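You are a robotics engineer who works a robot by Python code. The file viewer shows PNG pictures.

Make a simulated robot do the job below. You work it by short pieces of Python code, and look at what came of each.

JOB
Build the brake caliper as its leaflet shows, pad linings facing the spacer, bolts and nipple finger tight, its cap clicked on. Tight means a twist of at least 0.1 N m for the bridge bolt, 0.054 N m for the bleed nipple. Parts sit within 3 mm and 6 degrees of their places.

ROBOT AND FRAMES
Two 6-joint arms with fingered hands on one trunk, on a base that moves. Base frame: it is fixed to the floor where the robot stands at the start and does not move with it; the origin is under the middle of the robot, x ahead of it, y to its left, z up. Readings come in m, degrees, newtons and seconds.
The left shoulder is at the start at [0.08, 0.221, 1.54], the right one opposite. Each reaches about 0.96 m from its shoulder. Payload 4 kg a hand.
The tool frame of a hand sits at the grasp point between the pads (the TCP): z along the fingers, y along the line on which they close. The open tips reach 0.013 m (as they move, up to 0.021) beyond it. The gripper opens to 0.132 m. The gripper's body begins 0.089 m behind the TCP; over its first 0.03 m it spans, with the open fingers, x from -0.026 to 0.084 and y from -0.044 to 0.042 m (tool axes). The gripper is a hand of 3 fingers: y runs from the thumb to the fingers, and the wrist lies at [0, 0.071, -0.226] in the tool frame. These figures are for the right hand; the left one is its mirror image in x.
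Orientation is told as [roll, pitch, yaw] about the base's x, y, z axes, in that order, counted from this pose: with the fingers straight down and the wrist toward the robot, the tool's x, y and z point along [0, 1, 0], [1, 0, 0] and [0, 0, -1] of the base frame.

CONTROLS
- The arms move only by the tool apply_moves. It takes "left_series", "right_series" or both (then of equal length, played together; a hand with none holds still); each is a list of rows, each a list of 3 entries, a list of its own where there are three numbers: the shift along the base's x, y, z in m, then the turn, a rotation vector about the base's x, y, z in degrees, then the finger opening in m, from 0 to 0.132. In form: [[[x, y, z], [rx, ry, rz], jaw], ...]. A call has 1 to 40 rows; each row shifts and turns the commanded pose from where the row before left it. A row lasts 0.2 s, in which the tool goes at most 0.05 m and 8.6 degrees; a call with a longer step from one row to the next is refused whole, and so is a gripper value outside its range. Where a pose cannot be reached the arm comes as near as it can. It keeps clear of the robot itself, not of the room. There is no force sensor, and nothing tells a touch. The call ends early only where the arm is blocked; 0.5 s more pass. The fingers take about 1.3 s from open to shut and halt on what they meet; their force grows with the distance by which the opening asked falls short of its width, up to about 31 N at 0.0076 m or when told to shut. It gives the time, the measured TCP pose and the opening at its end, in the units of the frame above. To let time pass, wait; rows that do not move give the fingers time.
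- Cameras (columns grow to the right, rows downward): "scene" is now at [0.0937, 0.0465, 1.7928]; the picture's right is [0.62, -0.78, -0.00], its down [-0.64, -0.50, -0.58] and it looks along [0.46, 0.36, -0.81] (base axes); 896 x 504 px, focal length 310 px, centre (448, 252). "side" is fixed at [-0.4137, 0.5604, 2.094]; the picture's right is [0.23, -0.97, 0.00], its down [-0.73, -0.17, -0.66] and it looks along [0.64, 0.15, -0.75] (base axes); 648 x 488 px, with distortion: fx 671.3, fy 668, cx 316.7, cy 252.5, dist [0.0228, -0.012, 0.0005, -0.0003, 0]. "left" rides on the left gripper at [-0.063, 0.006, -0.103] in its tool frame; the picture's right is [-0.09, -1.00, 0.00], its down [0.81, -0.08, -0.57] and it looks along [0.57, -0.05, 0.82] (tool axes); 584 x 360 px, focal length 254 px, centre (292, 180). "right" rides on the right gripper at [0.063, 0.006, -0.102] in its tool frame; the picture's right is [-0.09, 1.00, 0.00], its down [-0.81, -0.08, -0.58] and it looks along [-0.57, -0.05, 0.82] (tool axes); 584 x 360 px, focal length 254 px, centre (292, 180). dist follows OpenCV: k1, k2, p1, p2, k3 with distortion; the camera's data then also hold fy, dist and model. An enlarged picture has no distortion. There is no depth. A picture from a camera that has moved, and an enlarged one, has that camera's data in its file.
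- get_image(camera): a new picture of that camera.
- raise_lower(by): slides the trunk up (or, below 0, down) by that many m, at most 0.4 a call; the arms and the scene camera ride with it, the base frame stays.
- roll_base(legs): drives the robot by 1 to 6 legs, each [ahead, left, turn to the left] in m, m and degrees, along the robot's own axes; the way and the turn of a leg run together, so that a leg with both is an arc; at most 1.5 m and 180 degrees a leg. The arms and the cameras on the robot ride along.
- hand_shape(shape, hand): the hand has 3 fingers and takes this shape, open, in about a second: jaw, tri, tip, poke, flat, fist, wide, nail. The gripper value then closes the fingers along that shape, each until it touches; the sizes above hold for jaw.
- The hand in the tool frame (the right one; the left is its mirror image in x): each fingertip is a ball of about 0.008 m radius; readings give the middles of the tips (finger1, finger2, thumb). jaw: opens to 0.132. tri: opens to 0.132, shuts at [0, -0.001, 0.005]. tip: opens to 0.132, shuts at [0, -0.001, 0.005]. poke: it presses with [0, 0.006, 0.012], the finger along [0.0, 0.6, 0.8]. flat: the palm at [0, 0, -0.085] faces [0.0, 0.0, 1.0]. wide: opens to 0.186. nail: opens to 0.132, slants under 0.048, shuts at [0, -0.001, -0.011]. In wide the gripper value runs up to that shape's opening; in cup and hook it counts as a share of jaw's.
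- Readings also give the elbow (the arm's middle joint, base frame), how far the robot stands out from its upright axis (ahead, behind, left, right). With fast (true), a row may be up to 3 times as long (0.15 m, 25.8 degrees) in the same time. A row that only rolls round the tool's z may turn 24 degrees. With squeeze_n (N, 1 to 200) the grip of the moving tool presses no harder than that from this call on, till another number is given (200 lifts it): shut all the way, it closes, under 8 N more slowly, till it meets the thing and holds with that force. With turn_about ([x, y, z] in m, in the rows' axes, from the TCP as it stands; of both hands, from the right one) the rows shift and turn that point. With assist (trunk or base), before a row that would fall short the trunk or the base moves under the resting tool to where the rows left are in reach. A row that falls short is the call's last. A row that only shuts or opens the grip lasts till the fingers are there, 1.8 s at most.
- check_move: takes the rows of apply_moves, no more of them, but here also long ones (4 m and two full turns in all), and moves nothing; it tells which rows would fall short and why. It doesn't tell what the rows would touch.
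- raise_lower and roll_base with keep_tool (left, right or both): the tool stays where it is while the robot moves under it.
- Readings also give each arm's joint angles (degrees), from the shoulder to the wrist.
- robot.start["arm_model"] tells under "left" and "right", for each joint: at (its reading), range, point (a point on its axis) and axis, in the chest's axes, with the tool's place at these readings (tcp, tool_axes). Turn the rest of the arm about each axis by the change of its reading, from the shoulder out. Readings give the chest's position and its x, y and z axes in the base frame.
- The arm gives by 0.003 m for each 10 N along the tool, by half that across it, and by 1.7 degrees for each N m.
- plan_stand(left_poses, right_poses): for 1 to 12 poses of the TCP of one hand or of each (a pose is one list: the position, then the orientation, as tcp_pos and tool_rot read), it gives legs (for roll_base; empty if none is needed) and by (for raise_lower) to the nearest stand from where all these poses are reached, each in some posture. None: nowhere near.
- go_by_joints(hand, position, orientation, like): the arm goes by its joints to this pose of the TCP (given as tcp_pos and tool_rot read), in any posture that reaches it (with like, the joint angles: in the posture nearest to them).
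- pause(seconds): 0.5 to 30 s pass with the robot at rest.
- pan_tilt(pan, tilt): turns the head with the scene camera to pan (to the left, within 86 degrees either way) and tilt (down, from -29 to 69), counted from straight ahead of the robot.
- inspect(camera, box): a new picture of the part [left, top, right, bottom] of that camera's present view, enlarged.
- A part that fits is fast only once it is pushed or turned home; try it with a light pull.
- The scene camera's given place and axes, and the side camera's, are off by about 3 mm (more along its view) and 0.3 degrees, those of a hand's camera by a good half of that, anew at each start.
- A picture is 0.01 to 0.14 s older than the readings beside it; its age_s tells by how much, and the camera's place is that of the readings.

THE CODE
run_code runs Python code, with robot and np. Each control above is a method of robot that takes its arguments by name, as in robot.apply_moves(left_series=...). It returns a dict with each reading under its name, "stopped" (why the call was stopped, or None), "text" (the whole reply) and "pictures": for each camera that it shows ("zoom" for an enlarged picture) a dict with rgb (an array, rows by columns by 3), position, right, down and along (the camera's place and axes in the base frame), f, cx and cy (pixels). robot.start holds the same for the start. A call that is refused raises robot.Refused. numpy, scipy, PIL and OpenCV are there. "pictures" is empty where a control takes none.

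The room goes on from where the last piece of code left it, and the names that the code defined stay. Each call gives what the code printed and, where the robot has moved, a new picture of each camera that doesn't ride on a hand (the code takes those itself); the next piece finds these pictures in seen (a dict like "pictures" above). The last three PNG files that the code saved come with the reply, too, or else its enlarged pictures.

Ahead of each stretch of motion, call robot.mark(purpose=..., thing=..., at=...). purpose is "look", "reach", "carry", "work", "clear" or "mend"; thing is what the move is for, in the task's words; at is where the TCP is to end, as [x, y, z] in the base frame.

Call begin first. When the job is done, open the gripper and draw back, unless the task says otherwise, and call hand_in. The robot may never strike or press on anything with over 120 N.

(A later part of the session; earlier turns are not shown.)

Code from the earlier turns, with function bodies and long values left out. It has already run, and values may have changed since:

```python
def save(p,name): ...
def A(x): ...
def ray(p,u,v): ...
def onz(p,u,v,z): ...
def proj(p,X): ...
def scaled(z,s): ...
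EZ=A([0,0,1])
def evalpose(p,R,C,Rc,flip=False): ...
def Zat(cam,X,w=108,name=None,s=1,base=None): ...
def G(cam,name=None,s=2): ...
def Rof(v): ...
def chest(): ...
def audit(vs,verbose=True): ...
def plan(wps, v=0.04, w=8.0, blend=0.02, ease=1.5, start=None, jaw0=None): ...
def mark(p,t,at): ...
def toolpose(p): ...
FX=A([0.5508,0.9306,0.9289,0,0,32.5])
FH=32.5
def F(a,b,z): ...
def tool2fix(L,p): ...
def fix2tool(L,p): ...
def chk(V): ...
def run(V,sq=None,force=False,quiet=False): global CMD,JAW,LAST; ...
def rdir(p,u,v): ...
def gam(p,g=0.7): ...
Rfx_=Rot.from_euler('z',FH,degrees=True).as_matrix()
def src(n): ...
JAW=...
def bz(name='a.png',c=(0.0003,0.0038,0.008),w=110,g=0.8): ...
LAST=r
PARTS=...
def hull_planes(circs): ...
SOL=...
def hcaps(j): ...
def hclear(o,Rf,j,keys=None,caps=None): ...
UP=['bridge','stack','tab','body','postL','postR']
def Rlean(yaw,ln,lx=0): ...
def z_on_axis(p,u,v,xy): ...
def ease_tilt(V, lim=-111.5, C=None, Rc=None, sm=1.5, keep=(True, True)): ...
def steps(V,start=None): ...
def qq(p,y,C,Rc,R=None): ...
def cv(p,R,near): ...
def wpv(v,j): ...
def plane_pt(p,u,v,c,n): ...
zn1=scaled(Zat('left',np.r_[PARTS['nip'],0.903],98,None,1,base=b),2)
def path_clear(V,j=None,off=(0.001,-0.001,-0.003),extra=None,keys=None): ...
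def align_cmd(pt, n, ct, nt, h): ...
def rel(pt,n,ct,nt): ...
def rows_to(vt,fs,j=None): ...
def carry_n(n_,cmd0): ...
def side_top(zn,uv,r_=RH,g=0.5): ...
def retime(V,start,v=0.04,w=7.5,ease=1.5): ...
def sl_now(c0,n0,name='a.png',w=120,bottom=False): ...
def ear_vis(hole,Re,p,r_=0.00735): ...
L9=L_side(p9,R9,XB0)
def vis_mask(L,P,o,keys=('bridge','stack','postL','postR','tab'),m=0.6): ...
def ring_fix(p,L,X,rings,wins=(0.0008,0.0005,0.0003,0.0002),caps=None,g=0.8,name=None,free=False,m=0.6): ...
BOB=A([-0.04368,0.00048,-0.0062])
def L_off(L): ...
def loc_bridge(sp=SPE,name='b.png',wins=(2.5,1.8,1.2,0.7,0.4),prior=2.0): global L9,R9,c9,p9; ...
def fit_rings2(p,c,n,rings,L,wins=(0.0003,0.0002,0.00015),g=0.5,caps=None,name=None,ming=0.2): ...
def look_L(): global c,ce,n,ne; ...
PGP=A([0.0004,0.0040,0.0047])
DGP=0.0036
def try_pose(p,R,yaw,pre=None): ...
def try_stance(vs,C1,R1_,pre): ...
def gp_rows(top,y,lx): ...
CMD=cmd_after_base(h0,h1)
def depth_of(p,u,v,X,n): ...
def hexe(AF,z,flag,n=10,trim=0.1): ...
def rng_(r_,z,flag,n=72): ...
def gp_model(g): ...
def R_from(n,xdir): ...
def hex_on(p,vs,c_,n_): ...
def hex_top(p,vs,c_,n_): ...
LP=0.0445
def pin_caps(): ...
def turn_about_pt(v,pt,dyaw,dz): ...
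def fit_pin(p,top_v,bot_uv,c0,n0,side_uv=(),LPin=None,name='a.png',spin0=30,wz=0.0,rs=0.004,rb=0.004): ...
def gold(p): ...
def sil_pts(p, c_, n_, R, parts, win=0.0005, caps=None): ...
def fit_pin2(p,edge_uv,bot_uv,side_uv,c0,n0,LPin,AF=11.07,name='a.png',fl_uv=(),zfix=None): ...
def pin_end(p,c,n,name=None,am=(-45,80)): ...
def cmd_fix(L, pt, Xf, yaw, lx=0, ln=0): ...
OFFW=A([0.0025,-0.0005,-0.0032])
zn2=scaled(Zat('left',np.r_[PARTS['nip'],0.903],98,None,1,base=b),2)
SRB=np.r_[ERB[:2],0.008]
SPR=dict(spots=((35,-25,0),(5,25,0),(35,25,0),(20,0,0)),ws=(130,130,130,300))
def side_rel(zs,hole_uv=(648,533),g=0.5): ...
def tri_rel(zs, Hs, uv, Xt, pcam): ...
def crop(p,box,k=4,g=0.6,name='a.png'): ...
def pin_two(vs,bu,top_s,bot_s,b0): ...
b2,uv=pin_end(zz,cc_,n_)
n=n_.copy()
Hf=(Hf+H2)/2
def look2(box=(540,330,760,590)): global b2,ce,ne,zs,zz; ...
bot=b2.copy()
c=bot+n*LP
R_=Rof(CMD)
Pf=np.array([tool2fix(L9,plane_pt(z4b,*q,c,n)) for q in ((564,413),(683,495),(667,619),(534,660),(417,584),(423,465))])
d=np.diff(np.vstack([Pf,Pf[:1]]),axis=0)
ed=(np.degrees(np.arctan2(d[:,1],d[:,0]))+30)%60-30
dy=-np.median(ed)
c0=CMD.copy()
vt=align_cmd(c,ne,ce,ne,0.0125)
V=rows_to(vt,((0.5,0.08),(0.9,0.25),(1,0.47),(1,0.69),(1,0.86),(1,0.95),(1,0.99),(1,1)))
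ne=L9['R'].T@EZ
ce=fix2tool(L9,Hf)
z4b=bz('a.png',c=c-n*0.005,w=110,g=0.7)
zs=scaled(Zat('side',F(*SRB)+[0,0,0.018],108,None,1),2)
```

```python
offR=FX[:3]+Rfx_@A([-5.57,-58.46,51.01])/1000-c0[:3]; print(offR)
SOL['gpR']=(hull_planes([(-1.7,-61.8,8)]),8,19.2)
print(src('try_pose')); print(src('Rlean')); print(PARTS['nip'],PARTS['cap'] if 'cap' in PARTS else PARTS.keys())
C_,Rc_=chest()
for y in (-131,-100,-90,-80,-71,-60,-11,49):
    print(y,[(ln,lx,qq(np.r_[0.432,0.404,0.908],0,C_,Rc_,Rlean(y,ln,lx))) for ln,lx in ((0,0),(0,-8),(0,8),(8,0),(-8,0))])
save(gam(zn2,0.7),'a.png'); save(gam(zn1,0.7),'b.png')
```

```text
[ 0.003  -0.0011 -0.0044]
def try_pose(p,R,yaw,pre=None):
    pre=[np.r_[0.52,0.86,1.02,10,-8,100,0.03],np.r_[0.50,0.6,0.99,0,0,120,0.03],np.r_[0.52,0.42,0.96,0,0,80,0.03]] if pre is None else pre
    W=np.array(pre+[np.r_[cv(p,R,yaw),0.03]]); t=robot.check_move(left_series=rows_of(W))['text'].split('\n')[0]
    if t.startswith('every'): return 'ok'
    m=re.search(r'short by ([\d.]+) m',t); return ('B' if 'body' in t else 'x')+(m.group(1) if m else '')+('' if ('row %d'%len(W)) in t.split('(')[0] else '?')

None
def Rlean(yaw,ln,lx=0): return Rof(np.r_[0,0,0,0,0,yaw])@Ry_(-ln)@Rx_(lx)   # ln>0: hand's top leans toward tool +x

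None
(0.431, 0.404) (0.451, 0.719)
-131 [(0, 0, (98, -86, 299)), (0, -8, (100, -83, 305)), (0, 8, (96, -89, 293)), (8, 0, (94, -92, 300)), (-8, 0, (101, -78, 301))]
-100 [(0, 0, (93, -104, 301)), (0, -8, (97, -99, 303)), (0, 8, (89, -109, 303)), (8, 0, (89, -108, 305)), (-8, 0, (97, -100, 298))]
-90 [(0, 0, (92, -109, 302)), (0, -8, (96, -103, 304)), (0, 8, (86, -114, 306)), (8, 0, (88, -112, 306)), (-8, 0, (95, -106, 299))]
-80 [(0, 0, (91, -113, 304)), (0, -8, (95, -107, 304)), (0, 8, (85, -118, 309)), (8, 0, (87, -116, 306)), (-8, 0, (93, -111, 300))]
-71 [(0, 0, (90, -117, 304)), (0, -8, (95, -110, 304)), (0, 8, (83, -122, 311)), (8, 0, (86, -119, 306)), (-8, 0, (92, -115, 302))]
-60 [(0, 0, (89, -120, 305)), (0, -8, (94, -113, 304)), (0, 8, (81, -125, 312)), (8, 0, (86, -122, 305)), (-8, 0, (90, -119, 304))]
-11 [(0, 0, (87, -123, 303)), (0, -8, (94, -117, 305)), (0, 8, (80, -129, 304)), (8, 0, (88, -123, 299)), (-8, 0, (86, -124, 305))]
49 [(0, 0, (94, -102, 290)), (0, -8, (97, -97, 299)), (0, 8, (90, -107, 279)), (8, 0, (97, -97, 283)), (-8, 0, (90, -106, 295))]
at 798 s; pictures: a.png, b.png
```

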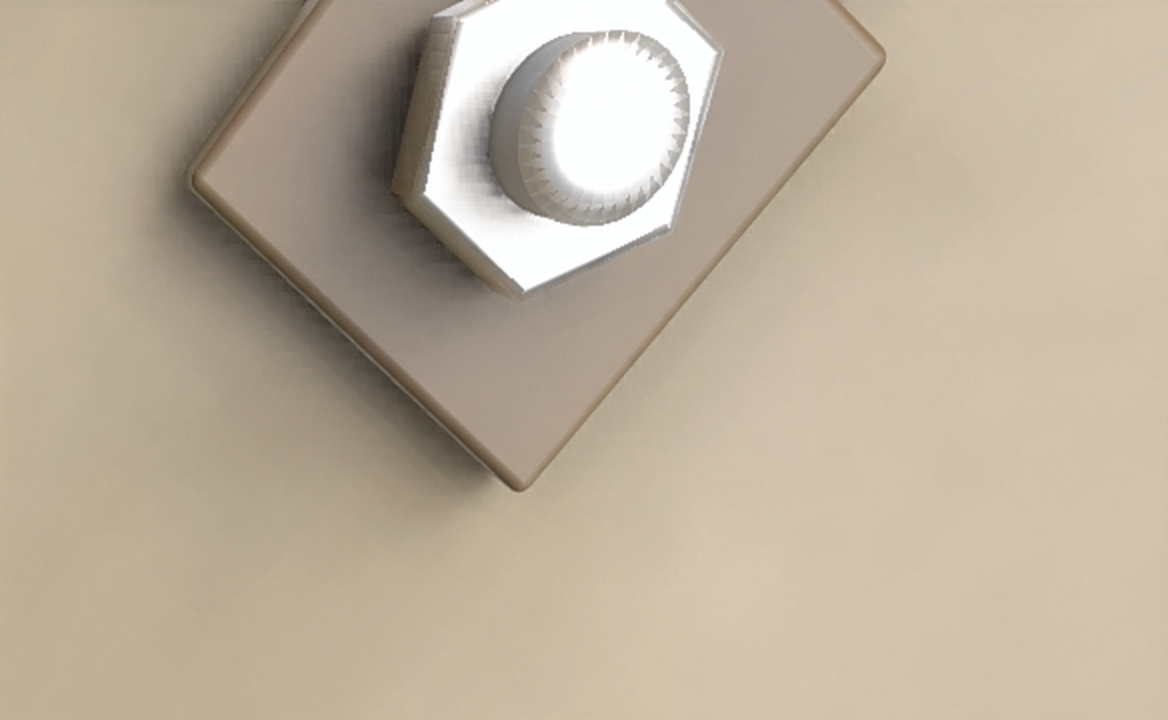

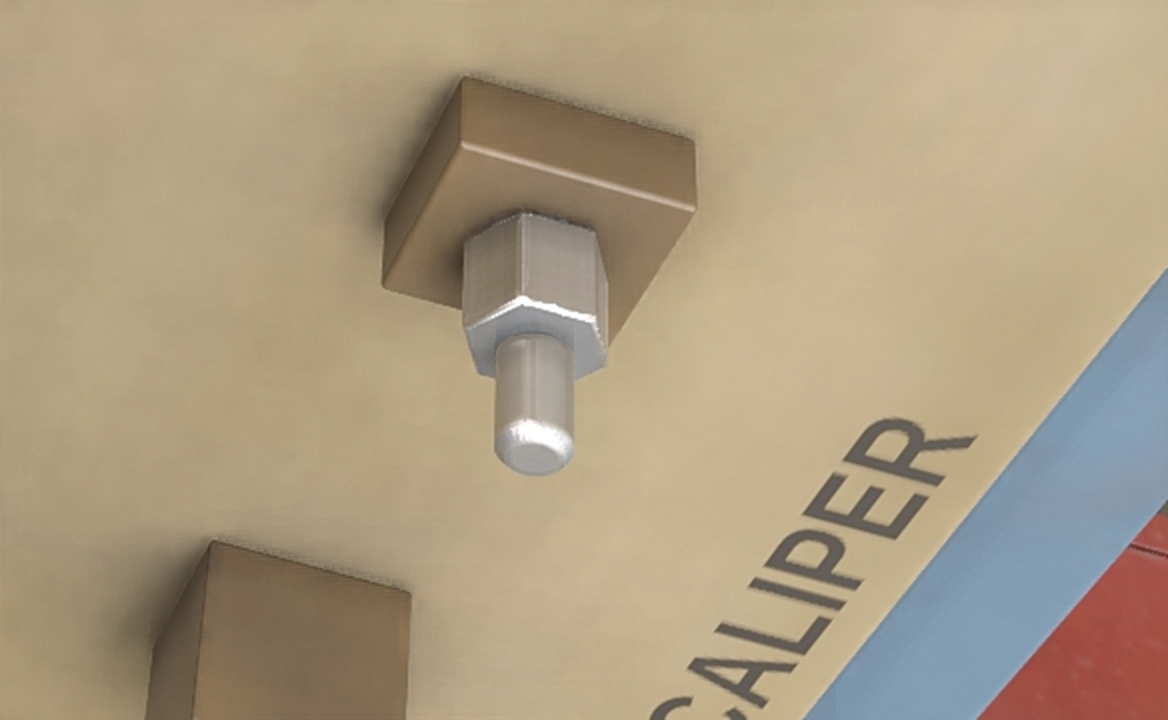

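```python
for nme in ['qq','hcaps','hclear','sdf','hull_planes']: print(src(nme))
print({k:(v[1],v[2]) for k,v in SOL.items()}); print(PGP,DGP)
def boss_clear(yaw,z,lx=0,ln=0,j=3,pg=PGP,keys=UP+['gpL','gpR','slL','slR']):
    Rf=Rlean(yaw-FH,ln,lx); o=np.r_[BOB[:2]*1000,z]-Rf@pg*1000
    return hclear(o,Rf,0,keys,hcaps(j))
for lx,ln in ((0,0),(-4,0),(-8,0),(4,0),(0,6),(0,-6),(-4,6),(-4,-6)):
    print('lx',lx,'ln',ln)
    for z in (14,8,2): print('   z',z,[boss_clear(y,z,lx,ln)[0] for y in range(-110,-39,5)])
```

```text
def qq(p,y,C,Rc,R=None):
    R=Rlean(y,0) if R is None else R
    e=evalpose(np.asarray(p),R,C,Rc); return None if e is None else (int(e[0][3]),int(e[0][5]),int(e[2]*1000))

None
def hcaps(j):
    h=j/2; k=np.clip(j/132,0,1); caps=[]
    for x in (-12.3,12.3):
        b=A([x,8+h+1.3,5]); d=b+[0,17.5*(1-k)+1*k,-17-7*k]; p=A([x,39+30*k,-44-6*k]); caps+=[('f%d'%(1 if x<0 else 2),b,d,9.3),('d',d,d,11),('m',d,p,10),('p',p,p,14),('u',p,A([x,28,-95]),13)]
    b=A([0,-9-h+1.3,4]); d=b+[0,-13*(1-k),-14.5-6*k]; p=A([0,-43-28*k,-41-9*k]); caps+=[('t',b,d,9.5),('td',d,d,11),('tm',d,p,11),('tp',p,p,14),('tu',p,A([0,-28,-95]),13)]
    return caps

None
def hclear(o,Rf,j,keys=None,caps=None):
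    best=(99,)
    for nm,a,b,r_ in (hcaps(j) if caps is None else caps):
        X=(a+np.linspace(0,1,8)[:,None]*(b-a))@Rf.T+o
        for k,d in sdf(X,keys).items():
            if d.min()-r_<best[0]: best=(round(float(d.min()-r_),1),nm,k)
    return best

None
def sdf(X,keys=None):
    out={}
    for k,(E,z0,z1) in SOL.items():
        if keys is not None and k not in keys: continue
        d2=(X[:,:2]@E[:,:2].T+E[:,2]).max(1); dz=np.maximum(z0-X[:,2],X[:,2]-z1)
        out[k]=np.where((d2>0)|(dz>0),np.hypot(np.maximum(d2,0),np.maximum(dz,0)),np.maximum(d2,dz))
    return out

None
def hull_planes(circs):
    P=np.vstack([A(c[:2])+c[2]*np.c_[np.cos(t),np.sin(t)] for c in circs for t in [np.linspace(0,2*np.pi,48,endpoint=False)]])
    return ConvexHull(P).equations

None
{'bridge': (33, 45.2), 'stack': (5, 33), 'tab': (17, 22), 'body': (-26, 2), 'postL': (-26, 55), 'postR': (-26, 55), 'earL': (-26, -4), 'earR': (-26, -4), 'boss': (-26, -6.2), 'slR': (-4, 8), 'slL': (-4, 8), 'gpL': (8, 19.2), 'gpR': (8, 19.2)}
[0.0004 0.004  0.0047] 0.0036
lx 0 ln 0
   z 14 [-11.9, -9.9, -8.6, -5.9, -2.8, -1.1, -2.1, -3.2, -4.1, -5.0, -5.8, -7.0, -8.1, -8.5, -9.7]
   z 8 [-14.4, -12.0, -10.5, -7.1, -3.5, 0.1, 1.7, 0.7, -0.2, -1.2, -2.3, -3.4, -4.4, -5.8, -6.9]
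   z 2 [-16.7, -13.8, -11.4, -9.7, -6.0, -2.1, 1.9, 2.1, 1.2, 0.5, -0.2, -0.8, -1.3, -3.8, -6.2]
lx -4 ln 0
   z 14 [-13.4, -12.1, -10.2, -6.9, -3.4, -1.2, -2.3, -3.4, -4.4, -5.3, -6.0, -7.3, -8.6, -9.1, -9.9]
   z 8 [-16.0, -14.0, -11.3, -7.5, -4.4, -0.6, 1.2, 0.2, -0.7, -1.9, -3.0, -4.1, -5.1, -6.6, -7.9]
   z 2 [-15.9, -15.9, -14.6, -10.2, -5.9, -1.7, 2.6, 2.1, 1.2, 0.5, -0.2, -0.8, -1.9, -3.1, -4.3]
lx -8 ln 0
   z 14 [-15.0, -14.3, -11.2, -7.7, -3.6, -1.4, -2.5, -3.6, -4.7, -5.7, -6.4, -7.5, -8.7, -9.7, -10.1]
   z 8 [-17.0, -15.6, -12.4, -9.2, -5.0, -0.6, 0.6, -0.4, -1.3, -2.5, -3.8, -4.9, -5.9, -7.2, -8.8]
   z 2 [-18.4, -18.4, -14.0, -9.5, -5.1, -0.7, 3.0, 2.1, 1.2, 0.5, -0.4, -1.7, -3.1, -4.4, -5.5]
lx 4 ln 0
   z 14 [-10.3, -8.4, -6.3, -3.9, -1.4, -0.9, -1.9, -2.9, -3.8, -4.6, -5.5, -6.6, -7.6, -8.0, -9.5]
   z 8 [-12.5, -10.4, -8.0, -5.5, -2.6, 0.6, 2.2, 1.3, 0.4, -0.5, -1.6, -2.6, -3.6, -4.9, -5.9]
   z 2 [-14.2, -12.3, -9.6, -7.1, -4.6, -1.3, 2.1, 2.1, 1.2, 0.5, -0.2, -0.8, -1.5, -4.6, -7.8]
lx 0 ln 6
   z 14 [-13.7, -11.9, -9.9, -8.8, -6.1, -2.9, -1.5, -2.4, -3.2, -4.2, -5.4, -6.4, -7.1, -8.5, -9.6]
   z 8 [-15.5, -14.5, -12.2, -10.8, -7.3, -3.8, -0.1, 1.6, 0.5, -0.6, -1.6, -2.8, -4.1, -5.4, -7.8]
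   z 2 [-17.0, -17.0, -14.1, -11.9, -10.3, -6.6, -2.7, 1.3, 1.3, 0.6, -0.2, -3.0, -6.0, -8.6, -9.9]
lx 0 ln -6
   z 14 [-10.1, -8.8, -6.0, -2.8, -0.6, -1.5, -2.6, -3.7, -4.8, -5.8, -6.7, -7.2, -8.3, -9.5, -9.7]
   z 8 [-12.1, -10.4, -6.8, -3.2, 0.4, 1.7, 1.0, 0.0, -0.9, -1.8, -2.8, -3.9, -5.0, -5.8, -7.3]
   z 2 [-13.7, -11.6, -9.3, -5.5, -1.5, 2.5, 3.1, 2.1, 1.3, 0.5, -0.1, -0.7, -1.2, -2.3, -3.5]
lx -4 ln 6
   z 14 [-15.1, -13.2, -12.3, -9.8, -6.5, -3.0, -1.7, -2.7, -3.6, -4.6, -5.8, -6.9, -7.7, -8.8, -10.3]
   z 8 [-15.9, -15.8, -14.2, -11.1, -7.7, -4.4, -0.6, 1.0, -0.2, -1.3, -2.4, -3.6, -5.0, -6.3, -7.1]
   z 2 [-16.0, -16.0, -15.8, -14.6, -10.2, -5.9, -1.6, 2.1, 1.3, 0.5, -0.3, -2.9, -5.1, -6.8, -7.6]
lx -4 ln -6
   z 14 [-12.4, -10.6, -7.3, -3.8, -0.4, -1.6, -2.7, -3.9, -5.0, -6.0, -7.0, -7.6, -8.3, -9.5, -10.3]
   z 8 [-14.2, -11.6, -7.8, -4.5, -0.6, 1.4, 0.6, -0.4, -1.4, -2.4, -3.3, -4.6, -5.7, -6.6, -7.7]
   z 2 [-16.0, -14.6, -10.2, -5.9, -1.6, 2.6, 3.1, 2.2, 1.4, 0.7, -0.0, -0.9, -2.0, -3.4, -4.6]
at 798 s; pictures: none, as the robot has not moved
```

```python
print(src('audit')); 
for y,lx,ln in ((-80,0,0),(-80,0,-3),(-85,0,-6),(-75,-4,0),(-65,0,0),(-57,0,0)):
    Rb=Rlean(y,ln,lx); vb_=cv(F(BOB[0],BOB[1],0.008)-Rb@PGP-OFFW,Rb,y); a_=audit(np.array([np.r_[vb_,0.004]]*2))
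    print(y,lx,ln,qq(vb_[:3]+OFFW,0,C_,Rc_,Rb),a_,evalpose(vb_[:3],Rb,C_,Rc_)[0].round(0))
pre=[np.r_[CMD[:3]+[0,0,0.05],CMD[3:5],-6,0.02],np.r_[0.55,0.75,0.98,8,-15,-30,0.02],np.r_[0.48,0.55,0.96,8,-10,-80,0.02]]
for y,lx,ln in ((-131,0,0),(-110,0,0),(-90,0,0),(-80,0,-3),(-75,-4,0),(-71,-6,0)):
    Rb=Rlean(y,ln,lx); print(y,lx,ln,try_pose(np.r_[0.432,0.404,0.908],Rb,y,pre),evalpose(np.r_[0.432,0.404,0.908],Rb,C_,Rc_)[0].round(0))
print([j['range'] for j in robot.start['arm_model']['left']['joints']] if 'joints' in robot.start['arm_model']['left'] else robot.start['arm_model']['left'].keys())
```

```text
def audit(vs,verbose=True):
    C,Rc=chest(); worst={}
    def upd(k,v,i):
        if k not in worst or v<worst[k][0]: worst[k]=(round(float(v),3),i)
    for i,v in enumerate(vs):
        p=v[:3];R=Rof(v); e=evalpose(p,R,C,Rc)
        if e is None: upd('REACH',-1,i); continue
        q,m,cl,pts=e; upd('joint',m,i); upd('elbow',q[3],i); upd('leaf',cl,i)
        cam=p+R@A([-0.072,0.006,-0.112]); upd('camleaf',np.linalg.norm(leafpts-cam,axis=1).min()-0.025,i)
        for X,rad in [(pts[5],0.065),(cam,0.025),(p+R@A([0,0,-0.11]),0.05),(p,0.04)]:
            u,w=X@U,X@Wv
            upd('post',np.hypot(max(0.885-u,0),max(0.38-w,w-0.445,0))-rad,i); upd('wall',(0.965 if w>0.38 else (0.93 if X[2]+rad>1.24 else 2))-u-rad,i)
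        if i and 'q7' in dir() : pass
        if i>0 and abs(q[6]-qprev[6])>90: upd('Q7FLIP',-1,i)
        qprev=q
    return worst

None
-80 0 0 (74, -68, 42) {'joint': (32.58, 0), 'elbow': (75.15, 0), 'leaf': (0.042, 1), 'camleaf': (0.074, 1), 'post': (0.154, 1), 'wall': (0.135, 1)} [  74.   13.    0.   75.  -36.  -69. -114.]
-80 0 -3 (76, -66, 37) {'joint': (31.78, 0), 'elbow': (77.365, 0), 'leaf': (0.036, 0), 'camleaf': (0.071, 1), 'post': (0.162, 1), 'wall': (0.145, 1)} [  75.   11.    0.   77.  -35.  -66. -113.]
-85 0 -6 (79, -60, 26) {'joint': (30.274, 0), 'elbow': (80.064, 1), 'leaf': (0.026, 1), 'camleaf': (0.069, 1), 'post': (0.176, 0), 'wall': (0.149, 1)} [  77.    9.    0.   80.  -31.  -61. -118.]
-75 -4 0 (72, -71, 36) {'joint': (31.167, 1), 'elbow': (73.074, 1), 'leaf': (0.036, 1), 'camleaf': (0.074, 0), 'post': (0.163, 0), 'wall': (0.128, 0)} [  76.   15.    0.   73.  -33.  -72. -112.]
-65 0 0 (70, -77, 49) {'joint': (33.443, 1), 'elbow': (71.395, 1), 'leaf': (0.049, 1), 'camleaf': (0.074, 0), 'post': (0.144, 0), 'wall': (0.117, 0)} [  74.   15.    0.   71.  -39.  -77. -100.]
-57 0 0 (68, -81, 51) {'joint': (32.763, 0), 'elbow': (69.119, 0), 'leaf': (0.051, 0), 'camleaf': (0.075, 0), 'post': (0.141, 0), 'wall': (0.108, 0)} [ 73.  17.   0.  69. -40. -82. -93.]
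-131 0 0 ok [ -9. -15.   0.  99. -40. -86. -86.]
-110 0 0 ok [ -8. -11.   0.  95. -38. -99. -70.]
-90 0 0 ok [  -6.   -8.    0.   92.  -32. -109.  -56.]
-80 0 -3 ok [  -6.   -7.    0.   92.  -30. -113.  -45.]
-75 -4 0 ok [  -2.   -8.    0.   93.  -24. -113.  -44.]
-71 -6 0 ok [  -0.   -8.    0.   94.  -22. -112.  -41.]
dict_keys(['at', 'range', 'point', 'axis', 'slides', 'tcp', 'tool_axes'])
at 798 s; pictures: scene, side
```

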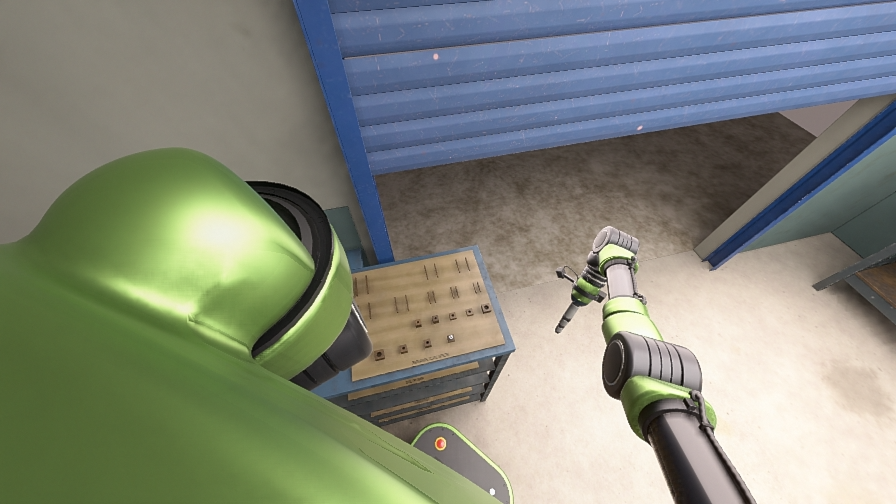

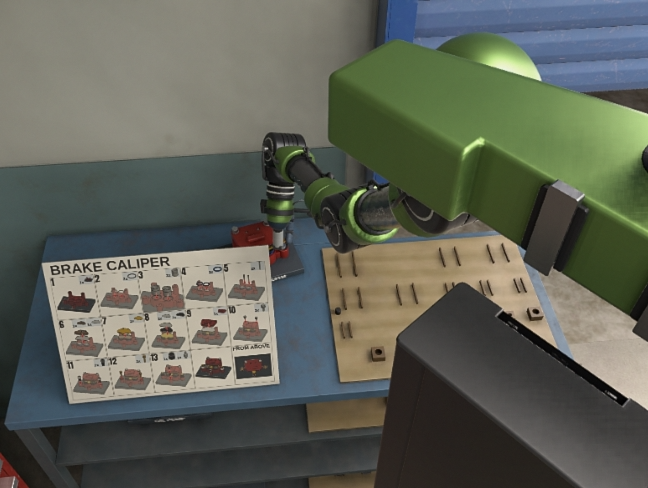

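```python
def tri2(p1,u1,p2,u2):
    o1,d1=ray(p1,*u1); o2,d2=ray(p2,*u2); t=np.linalg.lstsq(np.c_[d1,-d2],o2-o1,rcond=None)[0]; return (o1+d1*t[0]+o2+d2*t[1])/2,np.linalg.norm(o1+d1*t[0]-o2-d2*t[1])
print(zn1['position'],zn2['position'])
zm=0.8883
Bm=[onz(zn1,*q,zm) for q in ((465,77),(693,140),(385,217))]; print('block foot',np.round(Bm,4),np.linalg.norm(Bm[0]-Bm[1]),np.linalg.norm(Bm[0]-Bm[2]))
hb=z_on_axis(zn1,463,146,Bm[0][:2])-zm; print('block h',hb,z_on_axis(zn1,695,209,Bm[1][:2])-zm)
ctr=(Bm[1]+Bm[2])/2; print(ctr)
for nm,q in (('tube top',(535,456)),('hex top',(535,343)),('hex bottom',(533,255))): print(nm,round((z_on_axis(zn1,*q,ctr[:2])-zm)*1000,2),proj(zn1,np.r_[ctr[:2],z_on_axis(zn1,*q,ctr[:2])]))
print(tri2(zn1,(535,456),zn2,(612,120)))
zt=z_on_axis(zn1,535,343,ctr[:2]); P=np.array([onz(zn1,*q,zt) for q in ((464,328),(524,299),(598,316),(606,364))]); print((P-ctr).round(4),np.linalg.norm(np.diff(P,axis=0),axis=1),np.degrees(np.arctan2((P-ctr)[:,1],(P-ctr)[:,0])))
print('hex h',[round((zt-z_on_axis(zn1,*q,X[:2]))*1000,2) for q,X in zip(((464,238),(523,211),(596,231)),P)])
```

```text
[0.5685 0.2376 1.0561] [0.4502 0.4206 1.0591]
block foot [[0.4495 0.3973 0.8883]
 [0.4305 0.3907 0.8883]
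 [0.4434 0.4163 0.8883]] 0.020148873593123708 0.01999857412978221
block h 0.007094331202319948 0.006996813464721252
[0.4369 0.4035 0.8883]
tube top 26.45 [532.3509 455.7347]
hex top 16.21 [533.9665 342.8404]
hex bottom 7.73 [535.2232 255.0181]
(array([0.4357, 0.4034, 0.9144]), np.float64(0.0016399846501314922))
[[ 0.0053  0.0024  0.0162]
 [ 0.0041 -0.0039  0.0162]
 [-0.0015 -0.0063  0.0162]
 [-0.006  -0.0019  0.0162]] [0.0064 0.0061 0.0062] [  23.9297  -43.2458 -103.7902 -162.5628]
hex h [np.float64(8.71), np.float64(8.5), np.float64(8.17)]
at 798 s; pictures: none, as the robot has not moved
```

```python
c0=CMD.copy(); NIP=A([0.435,0.4035,0.8883+0.0162]); ynp=-74; LXN=-5.5
V0=np.array([np.r_[c0[:3]+[0,0,dz/1000],c0[3:],j] for dz,j in ((0,0.009),(1,0.015))])
best=None
for yw in (-10,-6,-2,2):
  for db in (0,-3,-6,-9):
    pm=c0.copy(); pm[:3]+=Rfx_@A([0,db/1000,0.040]); pm[:6]=turn_about_pt(pm,c,yw-c0[5],0)
    fs=A([0.06,0.18,0.36,0.58,0.8,1]); V2=np.array([np.r_[V0[-1,:3]+(pm[:3]-V0[-1,:3])*A([max(0,(f-0.15)/0.85)]*2+[f]),c0[3:6]+(pm[3:6]-c0[3:6])*min(1,max(0,(f-0.1)/0.5)),0.015] for f in fs])
    pc=path_clear(np.vstack([V0,V2]),off=offR,keys=UP); print(yw,db,[p_[0] for p_ in pc])
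```

```text
-10 0 [5.4, 6.1, 5.4, 5.0, 4.7, 2.7, 2.8, 6.4]
-10 -3 [5.4, 6.1, 5.4, 5.1, 5.3, 3.9, 4.6, 8.3]
-10 -6 [5.4, 6.1, 5.4, 5.2, 5.9, 5.0, 6.5, 10.3]
-10 -9 [5.4, 6.1, 5.4, 5.3, 6.5, 6.1, 8.3, 12.6]
-6 0 [5.4, 6.1, 5.4, 4.8, 4.4, 4.0, 4.0, 7.4]
-6 -3 [5.4, 6.1, 5.4, 4.9, 5.1, 5.2, 5.9, 9.4]
-6 -6 [5.4, 6.1, 5.4, 5.0, 5.8, 6.4, 7.7, 11.5]
-6 -9 [5.4, 6.1, 5.4, 5.1, 6.6, 7.6, 9.6, 13.8]
-2 0 [5.4, 6.1, 5.4, 4.5, 3.7, 4.5, 5.2, 8.5]
-2 -3 [5.4, 6.1, 5.4, 4.6, 4.4, 6.0, 7.2, 10.6]
-2 -6 [5.4, 6.1, 5.4, 4.7, 5.1, 7.5, 9.0, 12.7]
-2 -9 [5.4, 6.1, 5.4, 4.8, 5.9, 8.9, 10.9, 15.0]
2 0 [5.4, 6.1, 5.4, 4.3, 3.0, 3.2, 4.1, 8.4]
2 -3 [5.4, 6.1, 5.4, 4.4, 3.7, 4.7, 6.3, 10.6]
2 -6 [5.4, 6.1, 5.4, 4.5, 4.5, 6.2, 8.4, 13.0]
2 -9 [5.4, 6.1, 5.4, 4.6, 5.2, 7.8, 10.6, 15.5]
at 798 s; pictures: none, as the robot has not moved
```

```python
pm=c0.copy(); pm[:3]+=Rfx_@A([0,-0.006,0.030]); pm[:6]=turn_about_pt(pm,c,-2-c0[5],0)
fs=A([0.08,0.25,0.55,1]); V2=np.array([np.r_[V0[-1,:3]+(pm[:3]-V0[-1,:3])*A([max(0,(f-0.3)/0.7)]*2+[f]),c0[3:6]+(pm[3:6]-c0[3:6])*min(1,max(0,(f-0.15)/0.85)),0.015] for f in fs])
Rg=Rlean(ynp,0,LXN); OFFW=A([0.0025,-0.0005,-0.0035]); PGN=A([0.0002,0.0042,0.0045])
vg=cv(NIP-[0,0,0.001]-Rg@PGN-OFFW,Rg,ynp); Ra=Rlean(ynp-6,0,-8); va=cv(NIP+[0,0,0.026]-Ra@PGN-OFFW,Ra,ynp-6)
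V1=plan([(pm[0]+0.006,pm[1]-0.020,0.993,-8,0.018,*pm[3:5]),(0.56,0.76,0.985,-40,0.022,0,0),(0.47,0.50,0.955,-76,0.024,*va[3:5]),wpv(va,0.024)],v=0.04,w=7,blend=0.03,ease=1.0,start=V2[-1,:6],jaw0=0.015)
V1e,s_=ease_tilt(V1,lim=-112.5); V=np.vstack([V0,V2,retime(V1e,V2[-1],v=0.04,w=7.5,ease=1.6)]); print(len(V),s_,steps(V),audit(V),chk(V)); print(path_clear(V,off=offR,keys=UP)); print(path_clear(V[3:],off=offR,keys=['gpR']))
print(chk(np.vstack([V,np.r_[(vg+va)/2,0.02],np.r_[vg,0.02]])),qq(vg[:3]+OFFW,0,C_,Rc_,Rg)); print(V.round(3))
```

```text
23 [5.  4.5 3.6 2.7 2.  1.3 0.8 0.5 0.3 0.1 0.1 0.  0.  0.  0.  0. ] (np.float64(0.0383), np.float64(7.18)) {'joint': (1.56, 5), 'elbow': (46.784, 0), 'leaf': (0.094, 0), 'camleaf': (0.164, 7), 'post': (0.021, 11), 'wall': (0.024, 5)} ok
[(5.4, 'd', 'bridge'), (6.1, 'f2', 'bridge'), (5.4, 'f2', 'bridge'), (4.4, 'f2', 'bridge'), (5.6, 'f2', 'bridge'), (9.8, 't', 'bridge'), (14.2, 't', 'bridge'), (29.4, 't', 'bridge'), (48.3, 't', 'bridge'), (65.0, 'td', 'bridge'), (81.6, 'td', 'bridge'), (99,), (99,), (99,)]
[(2.2, 'f2', 'gpR'), (8.0, 't', 'gpR'), (18.9, 't', 'gpR'), (20.5, 't', 'gpR'), (27.9, 't', 'gpR'), (40.6, 't', 'gpR'), (55.3, 't', 'gpR'), (71.8, 't', 'gpR'), (90.9, 't', 'gpR'), (99,), (99,)]
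ok (94, -111, 303)
[[  0.575   0.878   0.955   0.544  -4.66    3.683   0.009]
 [  0.575   0.878   0.956   0.544  -4.66    3.683   0.015]
 [  0.575   0.878   0.958   0.544  -4.66    3.683   0.015]
 [  0.575   0.878   0.963   0.489  -4.664   3.015   0.015]
 [  0.576   0.877   0.972   0.325  -4.675   1.009   0.015]
 [  0.578   0.874   0.985   0.079  -4.691  -2.      0.015]
 [  0.579   0.869   0.986   1.075  -6.085  -3.408   0.016]
 [  0.581   0.852   0.991   2.786  -8.375  -8.537   0.018]
 [  0.578   0.831   0.991   2.224  -7.09  -15.576   0.019]
 [  0.573   0.811   0.989   1.601  -5.37  -22.521   0.02 ]
 [  0.568   0.791   0.988   1.08   -3.667 -29.473   0.021]
 [  0.562   0.769   0.986   0.579  -2.104 -36.458   0.022]
 [  0.552   0.738   0.982  -0.325  -1.202 -42.739   0.022]
 [  0.54    0.702   0.978  -1.56   -0.949 -47.998   0.022]
 [  0.528   0.666   0.974  -2.756  -0.879 -52.977   0.023]
 [  0.515   0.63    0.97   -3.901  -0.901 -57.957   0.023]
 [  0.503   0.594   0.966  -5.015  -0.991 -62.938   0.023]
 [  0.49    0.558   0.962  -6.112  -1.127 -67.917   0.024]
 [  0.478   0.522   0.957  -7.138  -1.279 -72.693   0.024]
 [  0.464   0.487   0.952  -7.768  -1.378 -76.218   0.024]
 [  0.45    0.452   0.946  -7.879  -1.392 -78.096   0.024]
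 [  0.436   0.42    0.94   -7.879  -1.39  -79.524   0.024]
 [  0.431   0.409   0.938  -7.878  -1.389 -80.      0.024]]
at 798 s; pictures: scene, side
```

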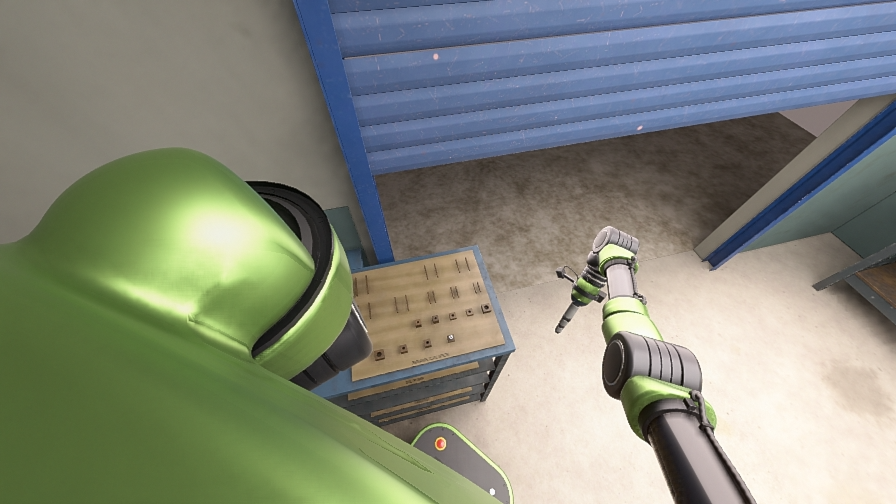

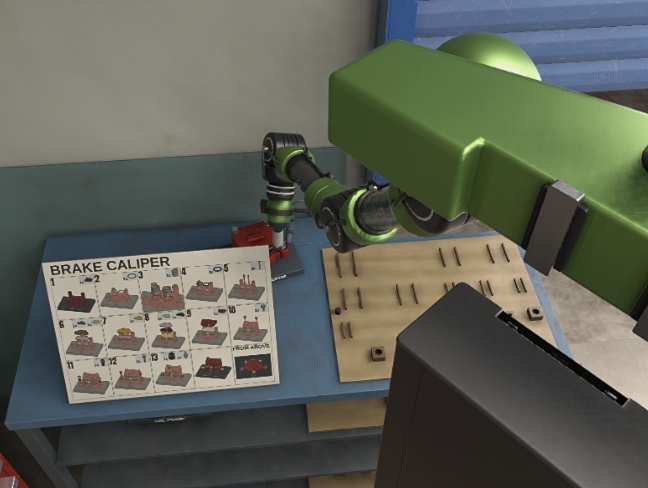

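```python
Vall=V.copy(); mark('clear','guide pin',V[5]); r=run(V[:6],sq=4,force=True); print(LAST['left_fingertips'])
loc_bridge(sp=SPR,name=None,wins=(3,2,1.2,0.7,0.4)); ne=L9['R'].T@EZ; ce=fix2tool(L9,Hf); zz=bz('a.png',c=ce+ne*0.006,w=98,g=0.7)
zs=scaled(Zat('side',F(*SRB)+[0,0,0.018],108,None,1),2); crop(zs,(540,400,760,660),name='b.png')
```

```text
t 799.5 stop None | tcp [0.5802 0.8729 0.9813] tilt [ 0.36 -4.61] yaw -1.68 | meas-cmd mm [ 2.3 -0.8 -3.3] [0.28 0.08 0.32] | open 0.0144 trunk 1.5786
[[-0.0117, 0.0142, 0.0052], [0.0118, 0.0151, 0.0057], [0.0003, -0.0161, 0.0041]]
part at [ 56.93 -32.95   3.59] a [0.5692 0.8194 0.0677] up [ 0.0069  0.0775 -0.997 ] n 363 inl 280 med 0.057 g [18.8  24.15  1.88  9.97  4.45  3.53 12.  ]
tool [ -5.54 -65.28  50.94  -2.2   -3.88 -34.71] dfix [-0.19  0.32 -1.39]
at 799 s; pictures: scene, side, a.png, b.png
```

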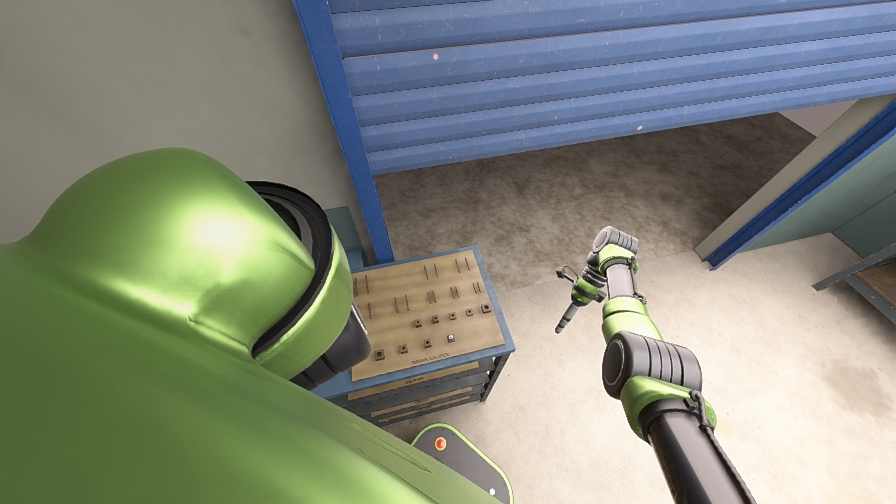

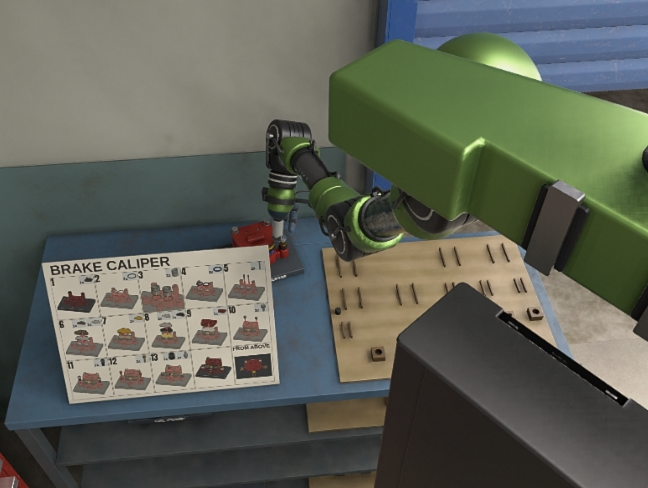

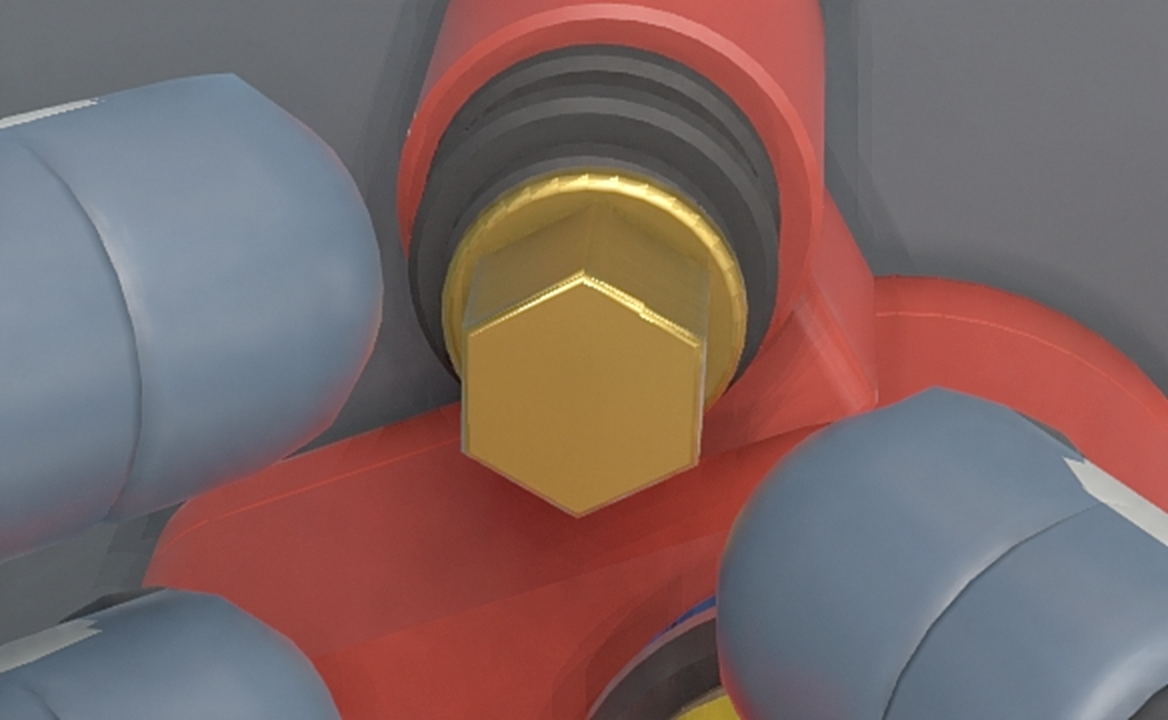

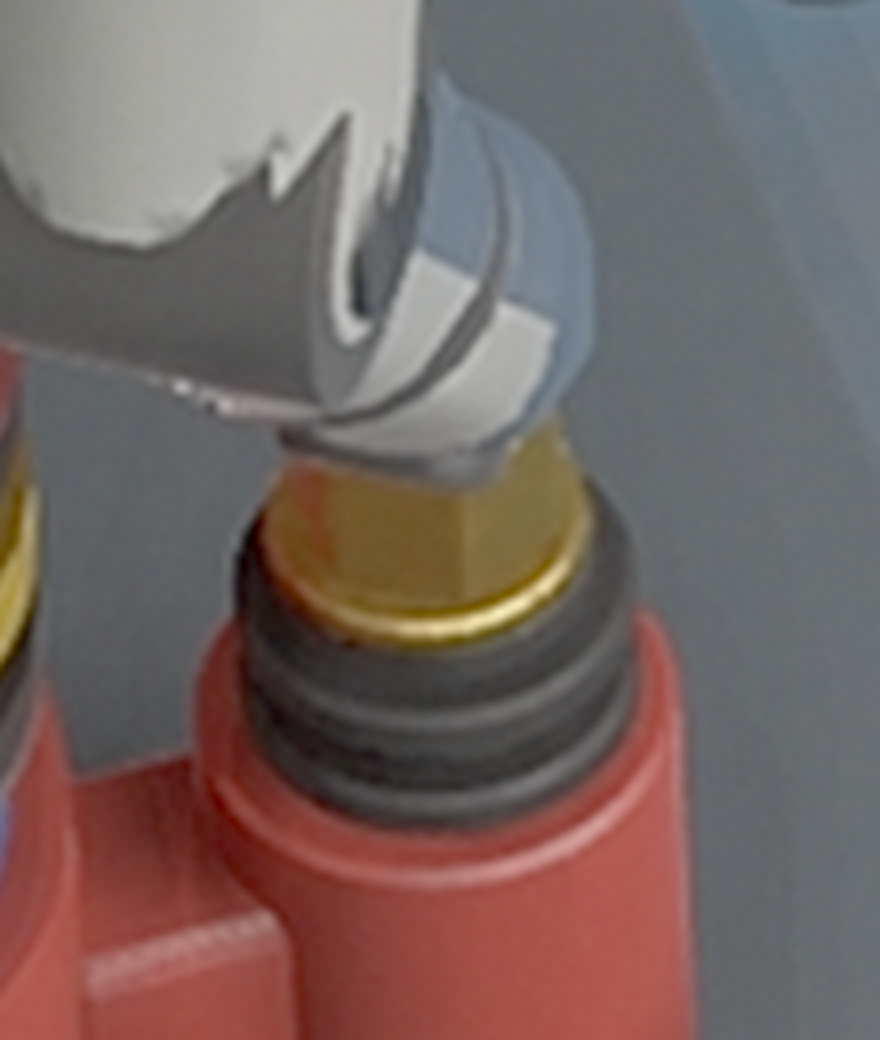

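```python
vs=[(583,273),(699,346),(697,463),(578,517),(465,453),(468,334)]
for h_ in (0.010,0.011,0.012):
    cc,R_,P=hex_on(zz,vs,ce+ne*h_,ne); print(h_,round(R_*1000,3),((tool2fix(L9,cc)-Hf)*1000).round(2))
Pf=np.array([tool2fix(L9,q) for q in P]); d=np.diff(np.vstack([Pf,Pf[:1]]),axis=0); print(((np.degrees(np.arctan2(d[:,1],d[:,0]))+30)%60-30).round(1))
zb=bz('a.png',c=fix2tool(L9,BOB+[0.01,0,0.01]),w=190,g=0.7); L_ear=dict(L9); zb_ear=zb
```

```text
0.01 6.719 [-0.09  0.38 10.  ]
0.011 6.67 [-0.4  -0.03 11.  ]
0.012 6.62 [-0.71 -0.43 12.  ]
[-2.   1.3 -0.2 -0.3 -1.7  1.9]
at 799 s; pictures: a.png
```

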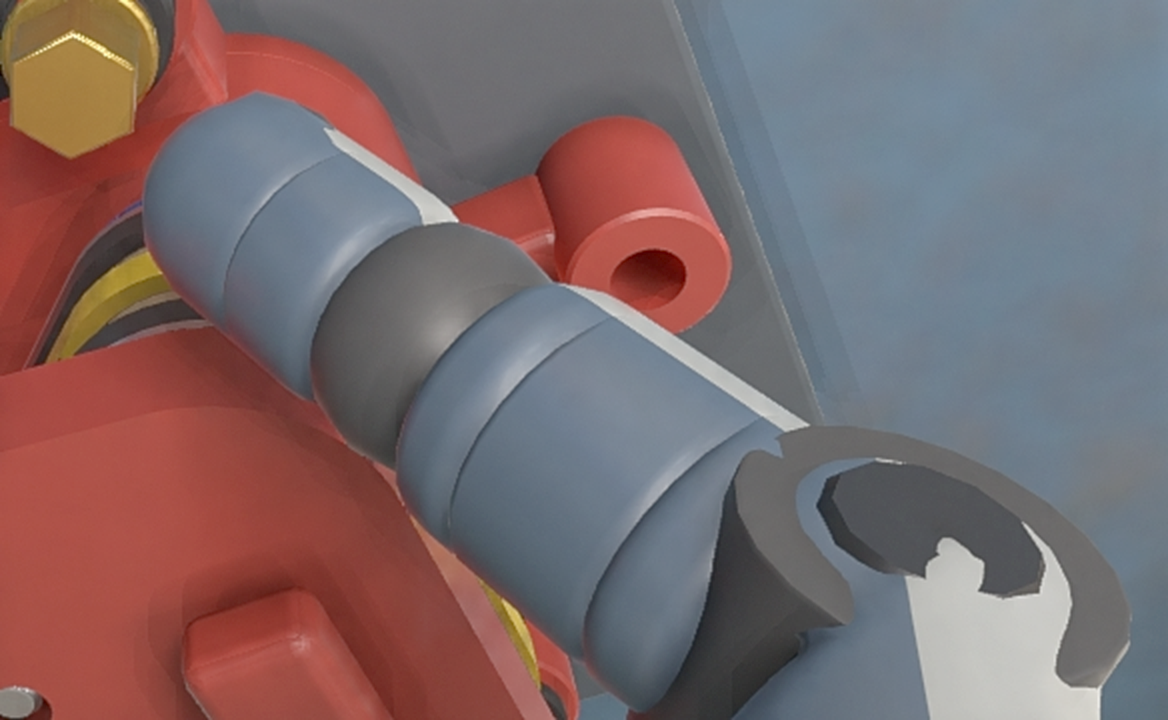

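```python
zb=bz(None,c=fix2tool(L9,BOB),w=98); Bf=ring_fix(zb,L9,BOB,[(0.00436,0)],g=0.7,name=None); BOB_ear=Bf
mark('reach','bleed nipple',vg); r=run(Vall[6:],sq=4); print(LAST['left_fingertips'])
b=G('left'); pT,RT=toolpose(b); up=RT.T@EZ; ct=RT.T@(NIP-pT); print(ct*1000,up); b_nip=b
z1=bz('a.png',c=ct,w=110,g=0.9)
```

```text
ring [-43.45   0.62  -6.2 ] dr 0.0 inl 100 106
t 803.6 stop None | tcp [0.4326 0.4063 0.932 ] tilt [-7.99 -1.35] yaw -79.71 | meas-cmd mm [ 1.1 -2.4 -5.9] [-0.11  0.04  0.29] | open 0.0226 trunk 1.5797
[[-0.0122, 0.0203, 0.0061], [0.0117, 0.0202, 0.0056], [0.0004, -0.0213, 0.004]]
[ 0.4764 -1.2526 29.2493] [-0.0011  0.1427 -0.9898]
at 804 s; pictures: scene, side, a.png
```

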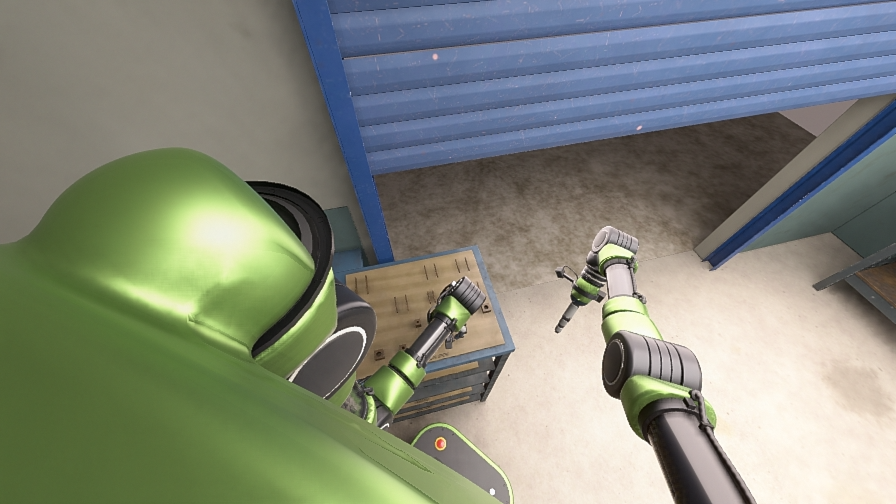

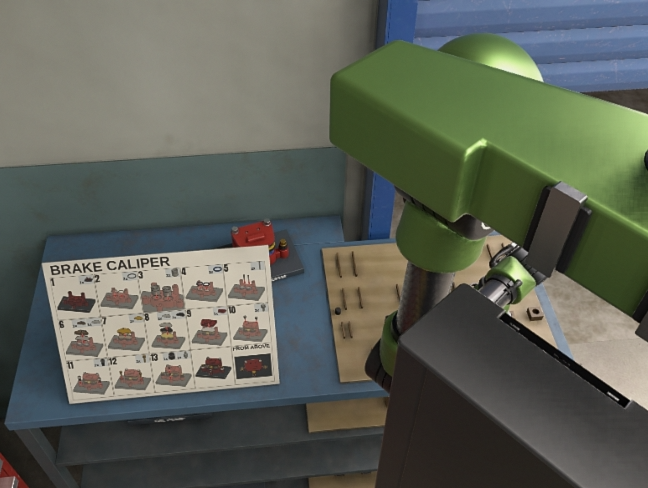

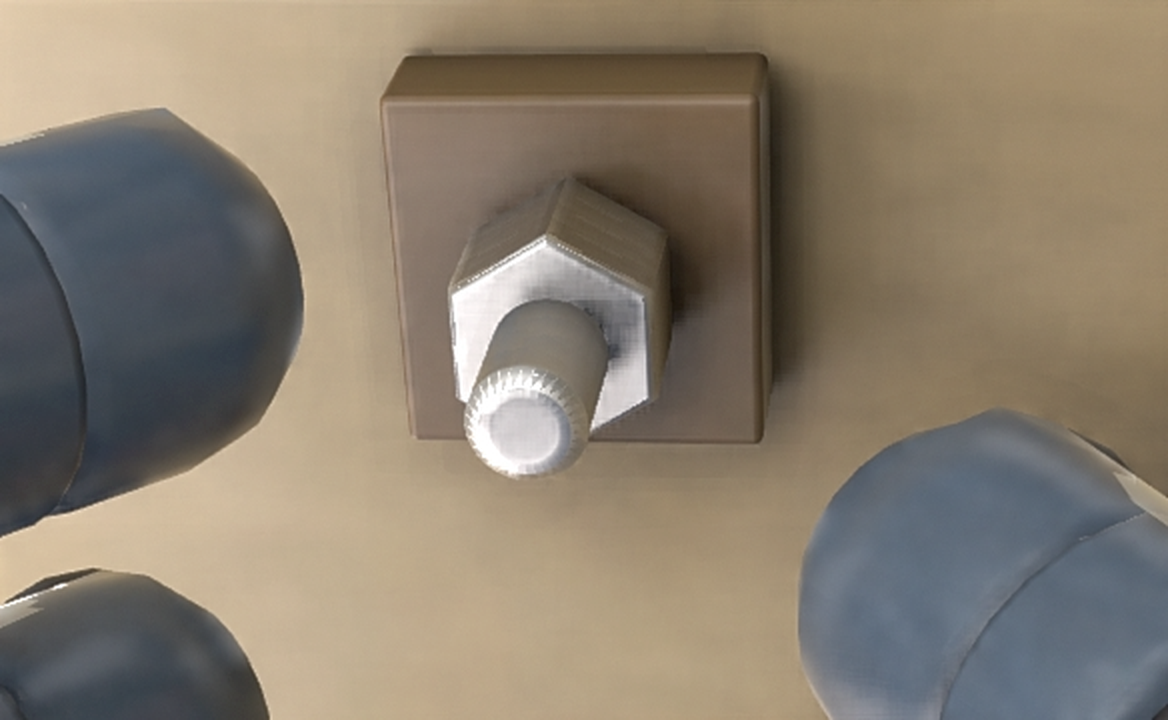

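```python
cs=[(381,97),(764,96),(762,441),(412,439)]
def sq_fit(p,cs,S,c0):
    P=np.array([plane_pt(p,*q,c0,up) for q in cs]); s=np.linalg.norm(P-np.roll(P,1,0),axis=1); o=A(p['position']); k=S/s.mean(); print('sides',(s*1000).round(2)); return o+(P.mean(0)-o)*k,P
cb0=ct-up*0.0092; cb,P=sq_fit(z1,cs,0.0198,cb0); print('block top',cb*1000,'world',(pT+RT@cb).round(4),'assumed',(pT+RT@P.mean(0)).round(4))
def on_axis(p,q,c_,n_):
    o=A(p['position']); d=rdir(p,*q); t=np.linalg.lstsq(np.c_[n_,-d],o-c_,rcond=None)[0]; return t[0],np.linalg.norm(c_+n_*t[0]-o-d*t[1])
print('hex top',on_axis(z1,(553,347),cb,up),'tube top',on_axis(z1,(526,427),cb,up))
for h_ in (0.0085,0.0092,0.010):
    P=np.array([plane_pt(z1,*q,cb+up*h_,up) for q in [(548,237),(649,296),(650,400),(458,397),(452,294)]]); cc=(P[1]+P[3]+P[2]+P[4])/4; print(h_,(cc-cb-up*h_)*1000,np.linalg.norm(P-cc,axis=1)*1000)
W_=(P-cc)@RT.T; print(np.degrees(np.arctan2(W_[:,1],W_[:,0]))%60)
print('hex bottom corner',[on_axis(z1,q,plane_pt(z1,*t_,cb+up*0.0092,up),up) for q,t_ in (((570,178),(548,235)),((668,236),(651,295)))])
```

```text
sides [20.74 21.02 20.51 20.72]
block top [-3.3472 -0.5405 32.1218] world [0.4314 0.4017 0.9018] assumed [0.4344 0.4016 0.8953]
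hex top (np.float64(0.009295964824060787), np.float64(1.611066800648812e-05)) tube top (np.float64(0.01848601038671506), np.float64(6.4942085134995236e-06))
0.0085 [0.4049 0.1577 0.0223] [5.9913 5.8757 5.7568 5.8648 5.7686]
0.0092 [0.0716 0.0865 0.0124] [5.9581 5.8432 5.7249 5.8322 5.7366]
0.01 [-0.3094  0.0051  0.0011] [5.9201 5.8059 5.6884 5.7951 5.7001]
[17.5117 18.0734 18.7492 18.1432 18.8069]
hex bottom corner [(np.float64(-0.007741356637353986), np.float64(2.2186205203297806e-05)), (np.float64(-0.007693024700029274), np.float64(1.4000586712907094e-05))]
at 804 s; pictures: none, as the robot has not moved
```

```python
def wray(q):
    o=pT+RT@A(z1['position']); return o,RT@rdir(z1,*q)
def tri_w(rs):
    M_=np.zeros((3,3)); b_=np.zeros(3)
    for o,d in rs: d=d/np.linalg.norm(d); Q=np.eye(3)-np.outer(d,d); M_+=Q; b_+=Q@o
    X=np.linalg.solve(M_,b_); return X.round(4),[round(np.linalg.norm(np.cross(X-o,d/np.linalg.norm(d)))*1000,2) for o,d in rs]
r1,r2,r3=ray(zn1,535,456),ray(zn2,612,120),wray((526,427))
print(tri_w([r2,r3]),tri_w([r1,r3]),tri_w([r1,r2,r3]))
for zt in (0.8933,0.8953,0.8973,0.8993):
    P=np.array([onz(zn2,*q,zt) for q in ((190,180),(521,491),(886,56))]); P1=np.array([onz(zn1,*q,zt) for q in ((463,146),(696,209),(383,287))])
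    print(zt,np.linalg.norm(np.diff(P,axis=0),axis=1)*1000,np.linalg.norm(P1[1:]-P1[0],axis=1)*1000,((P[0]+P[2])/2).round(4))
```

```text
(array([0.435 , 0.4022, 0.9133]), [np.float64(0.63), np.float64(0.63)]) (array([0.4357, 0.4026, 0.9141]), [np.float64(1.37), np.float64(1.37)]) (array([0.4354, 0.4028, 0.9141]), [np.float64(1.46), np.float64(0.47), np.float64(1.34)])
0.8933 [20.7065 20.6401] [20.3341 20.3125] [0.4348 0.4033 0.8933]
0.8953 [20.4567 20.3912] [20.0843 20.063 ] [0.435  0.4035 0.8953]
0.8973 [20.2069 20.1422] [19.8345 19.8134] [0.4351 0.4037 0.8973]
0.8993 [19.9571 19.8932] [19.5847 19.5639] [0.4353 0.4039 0.8993]
at 804 s; pictures: none, as the robot has not moved
```

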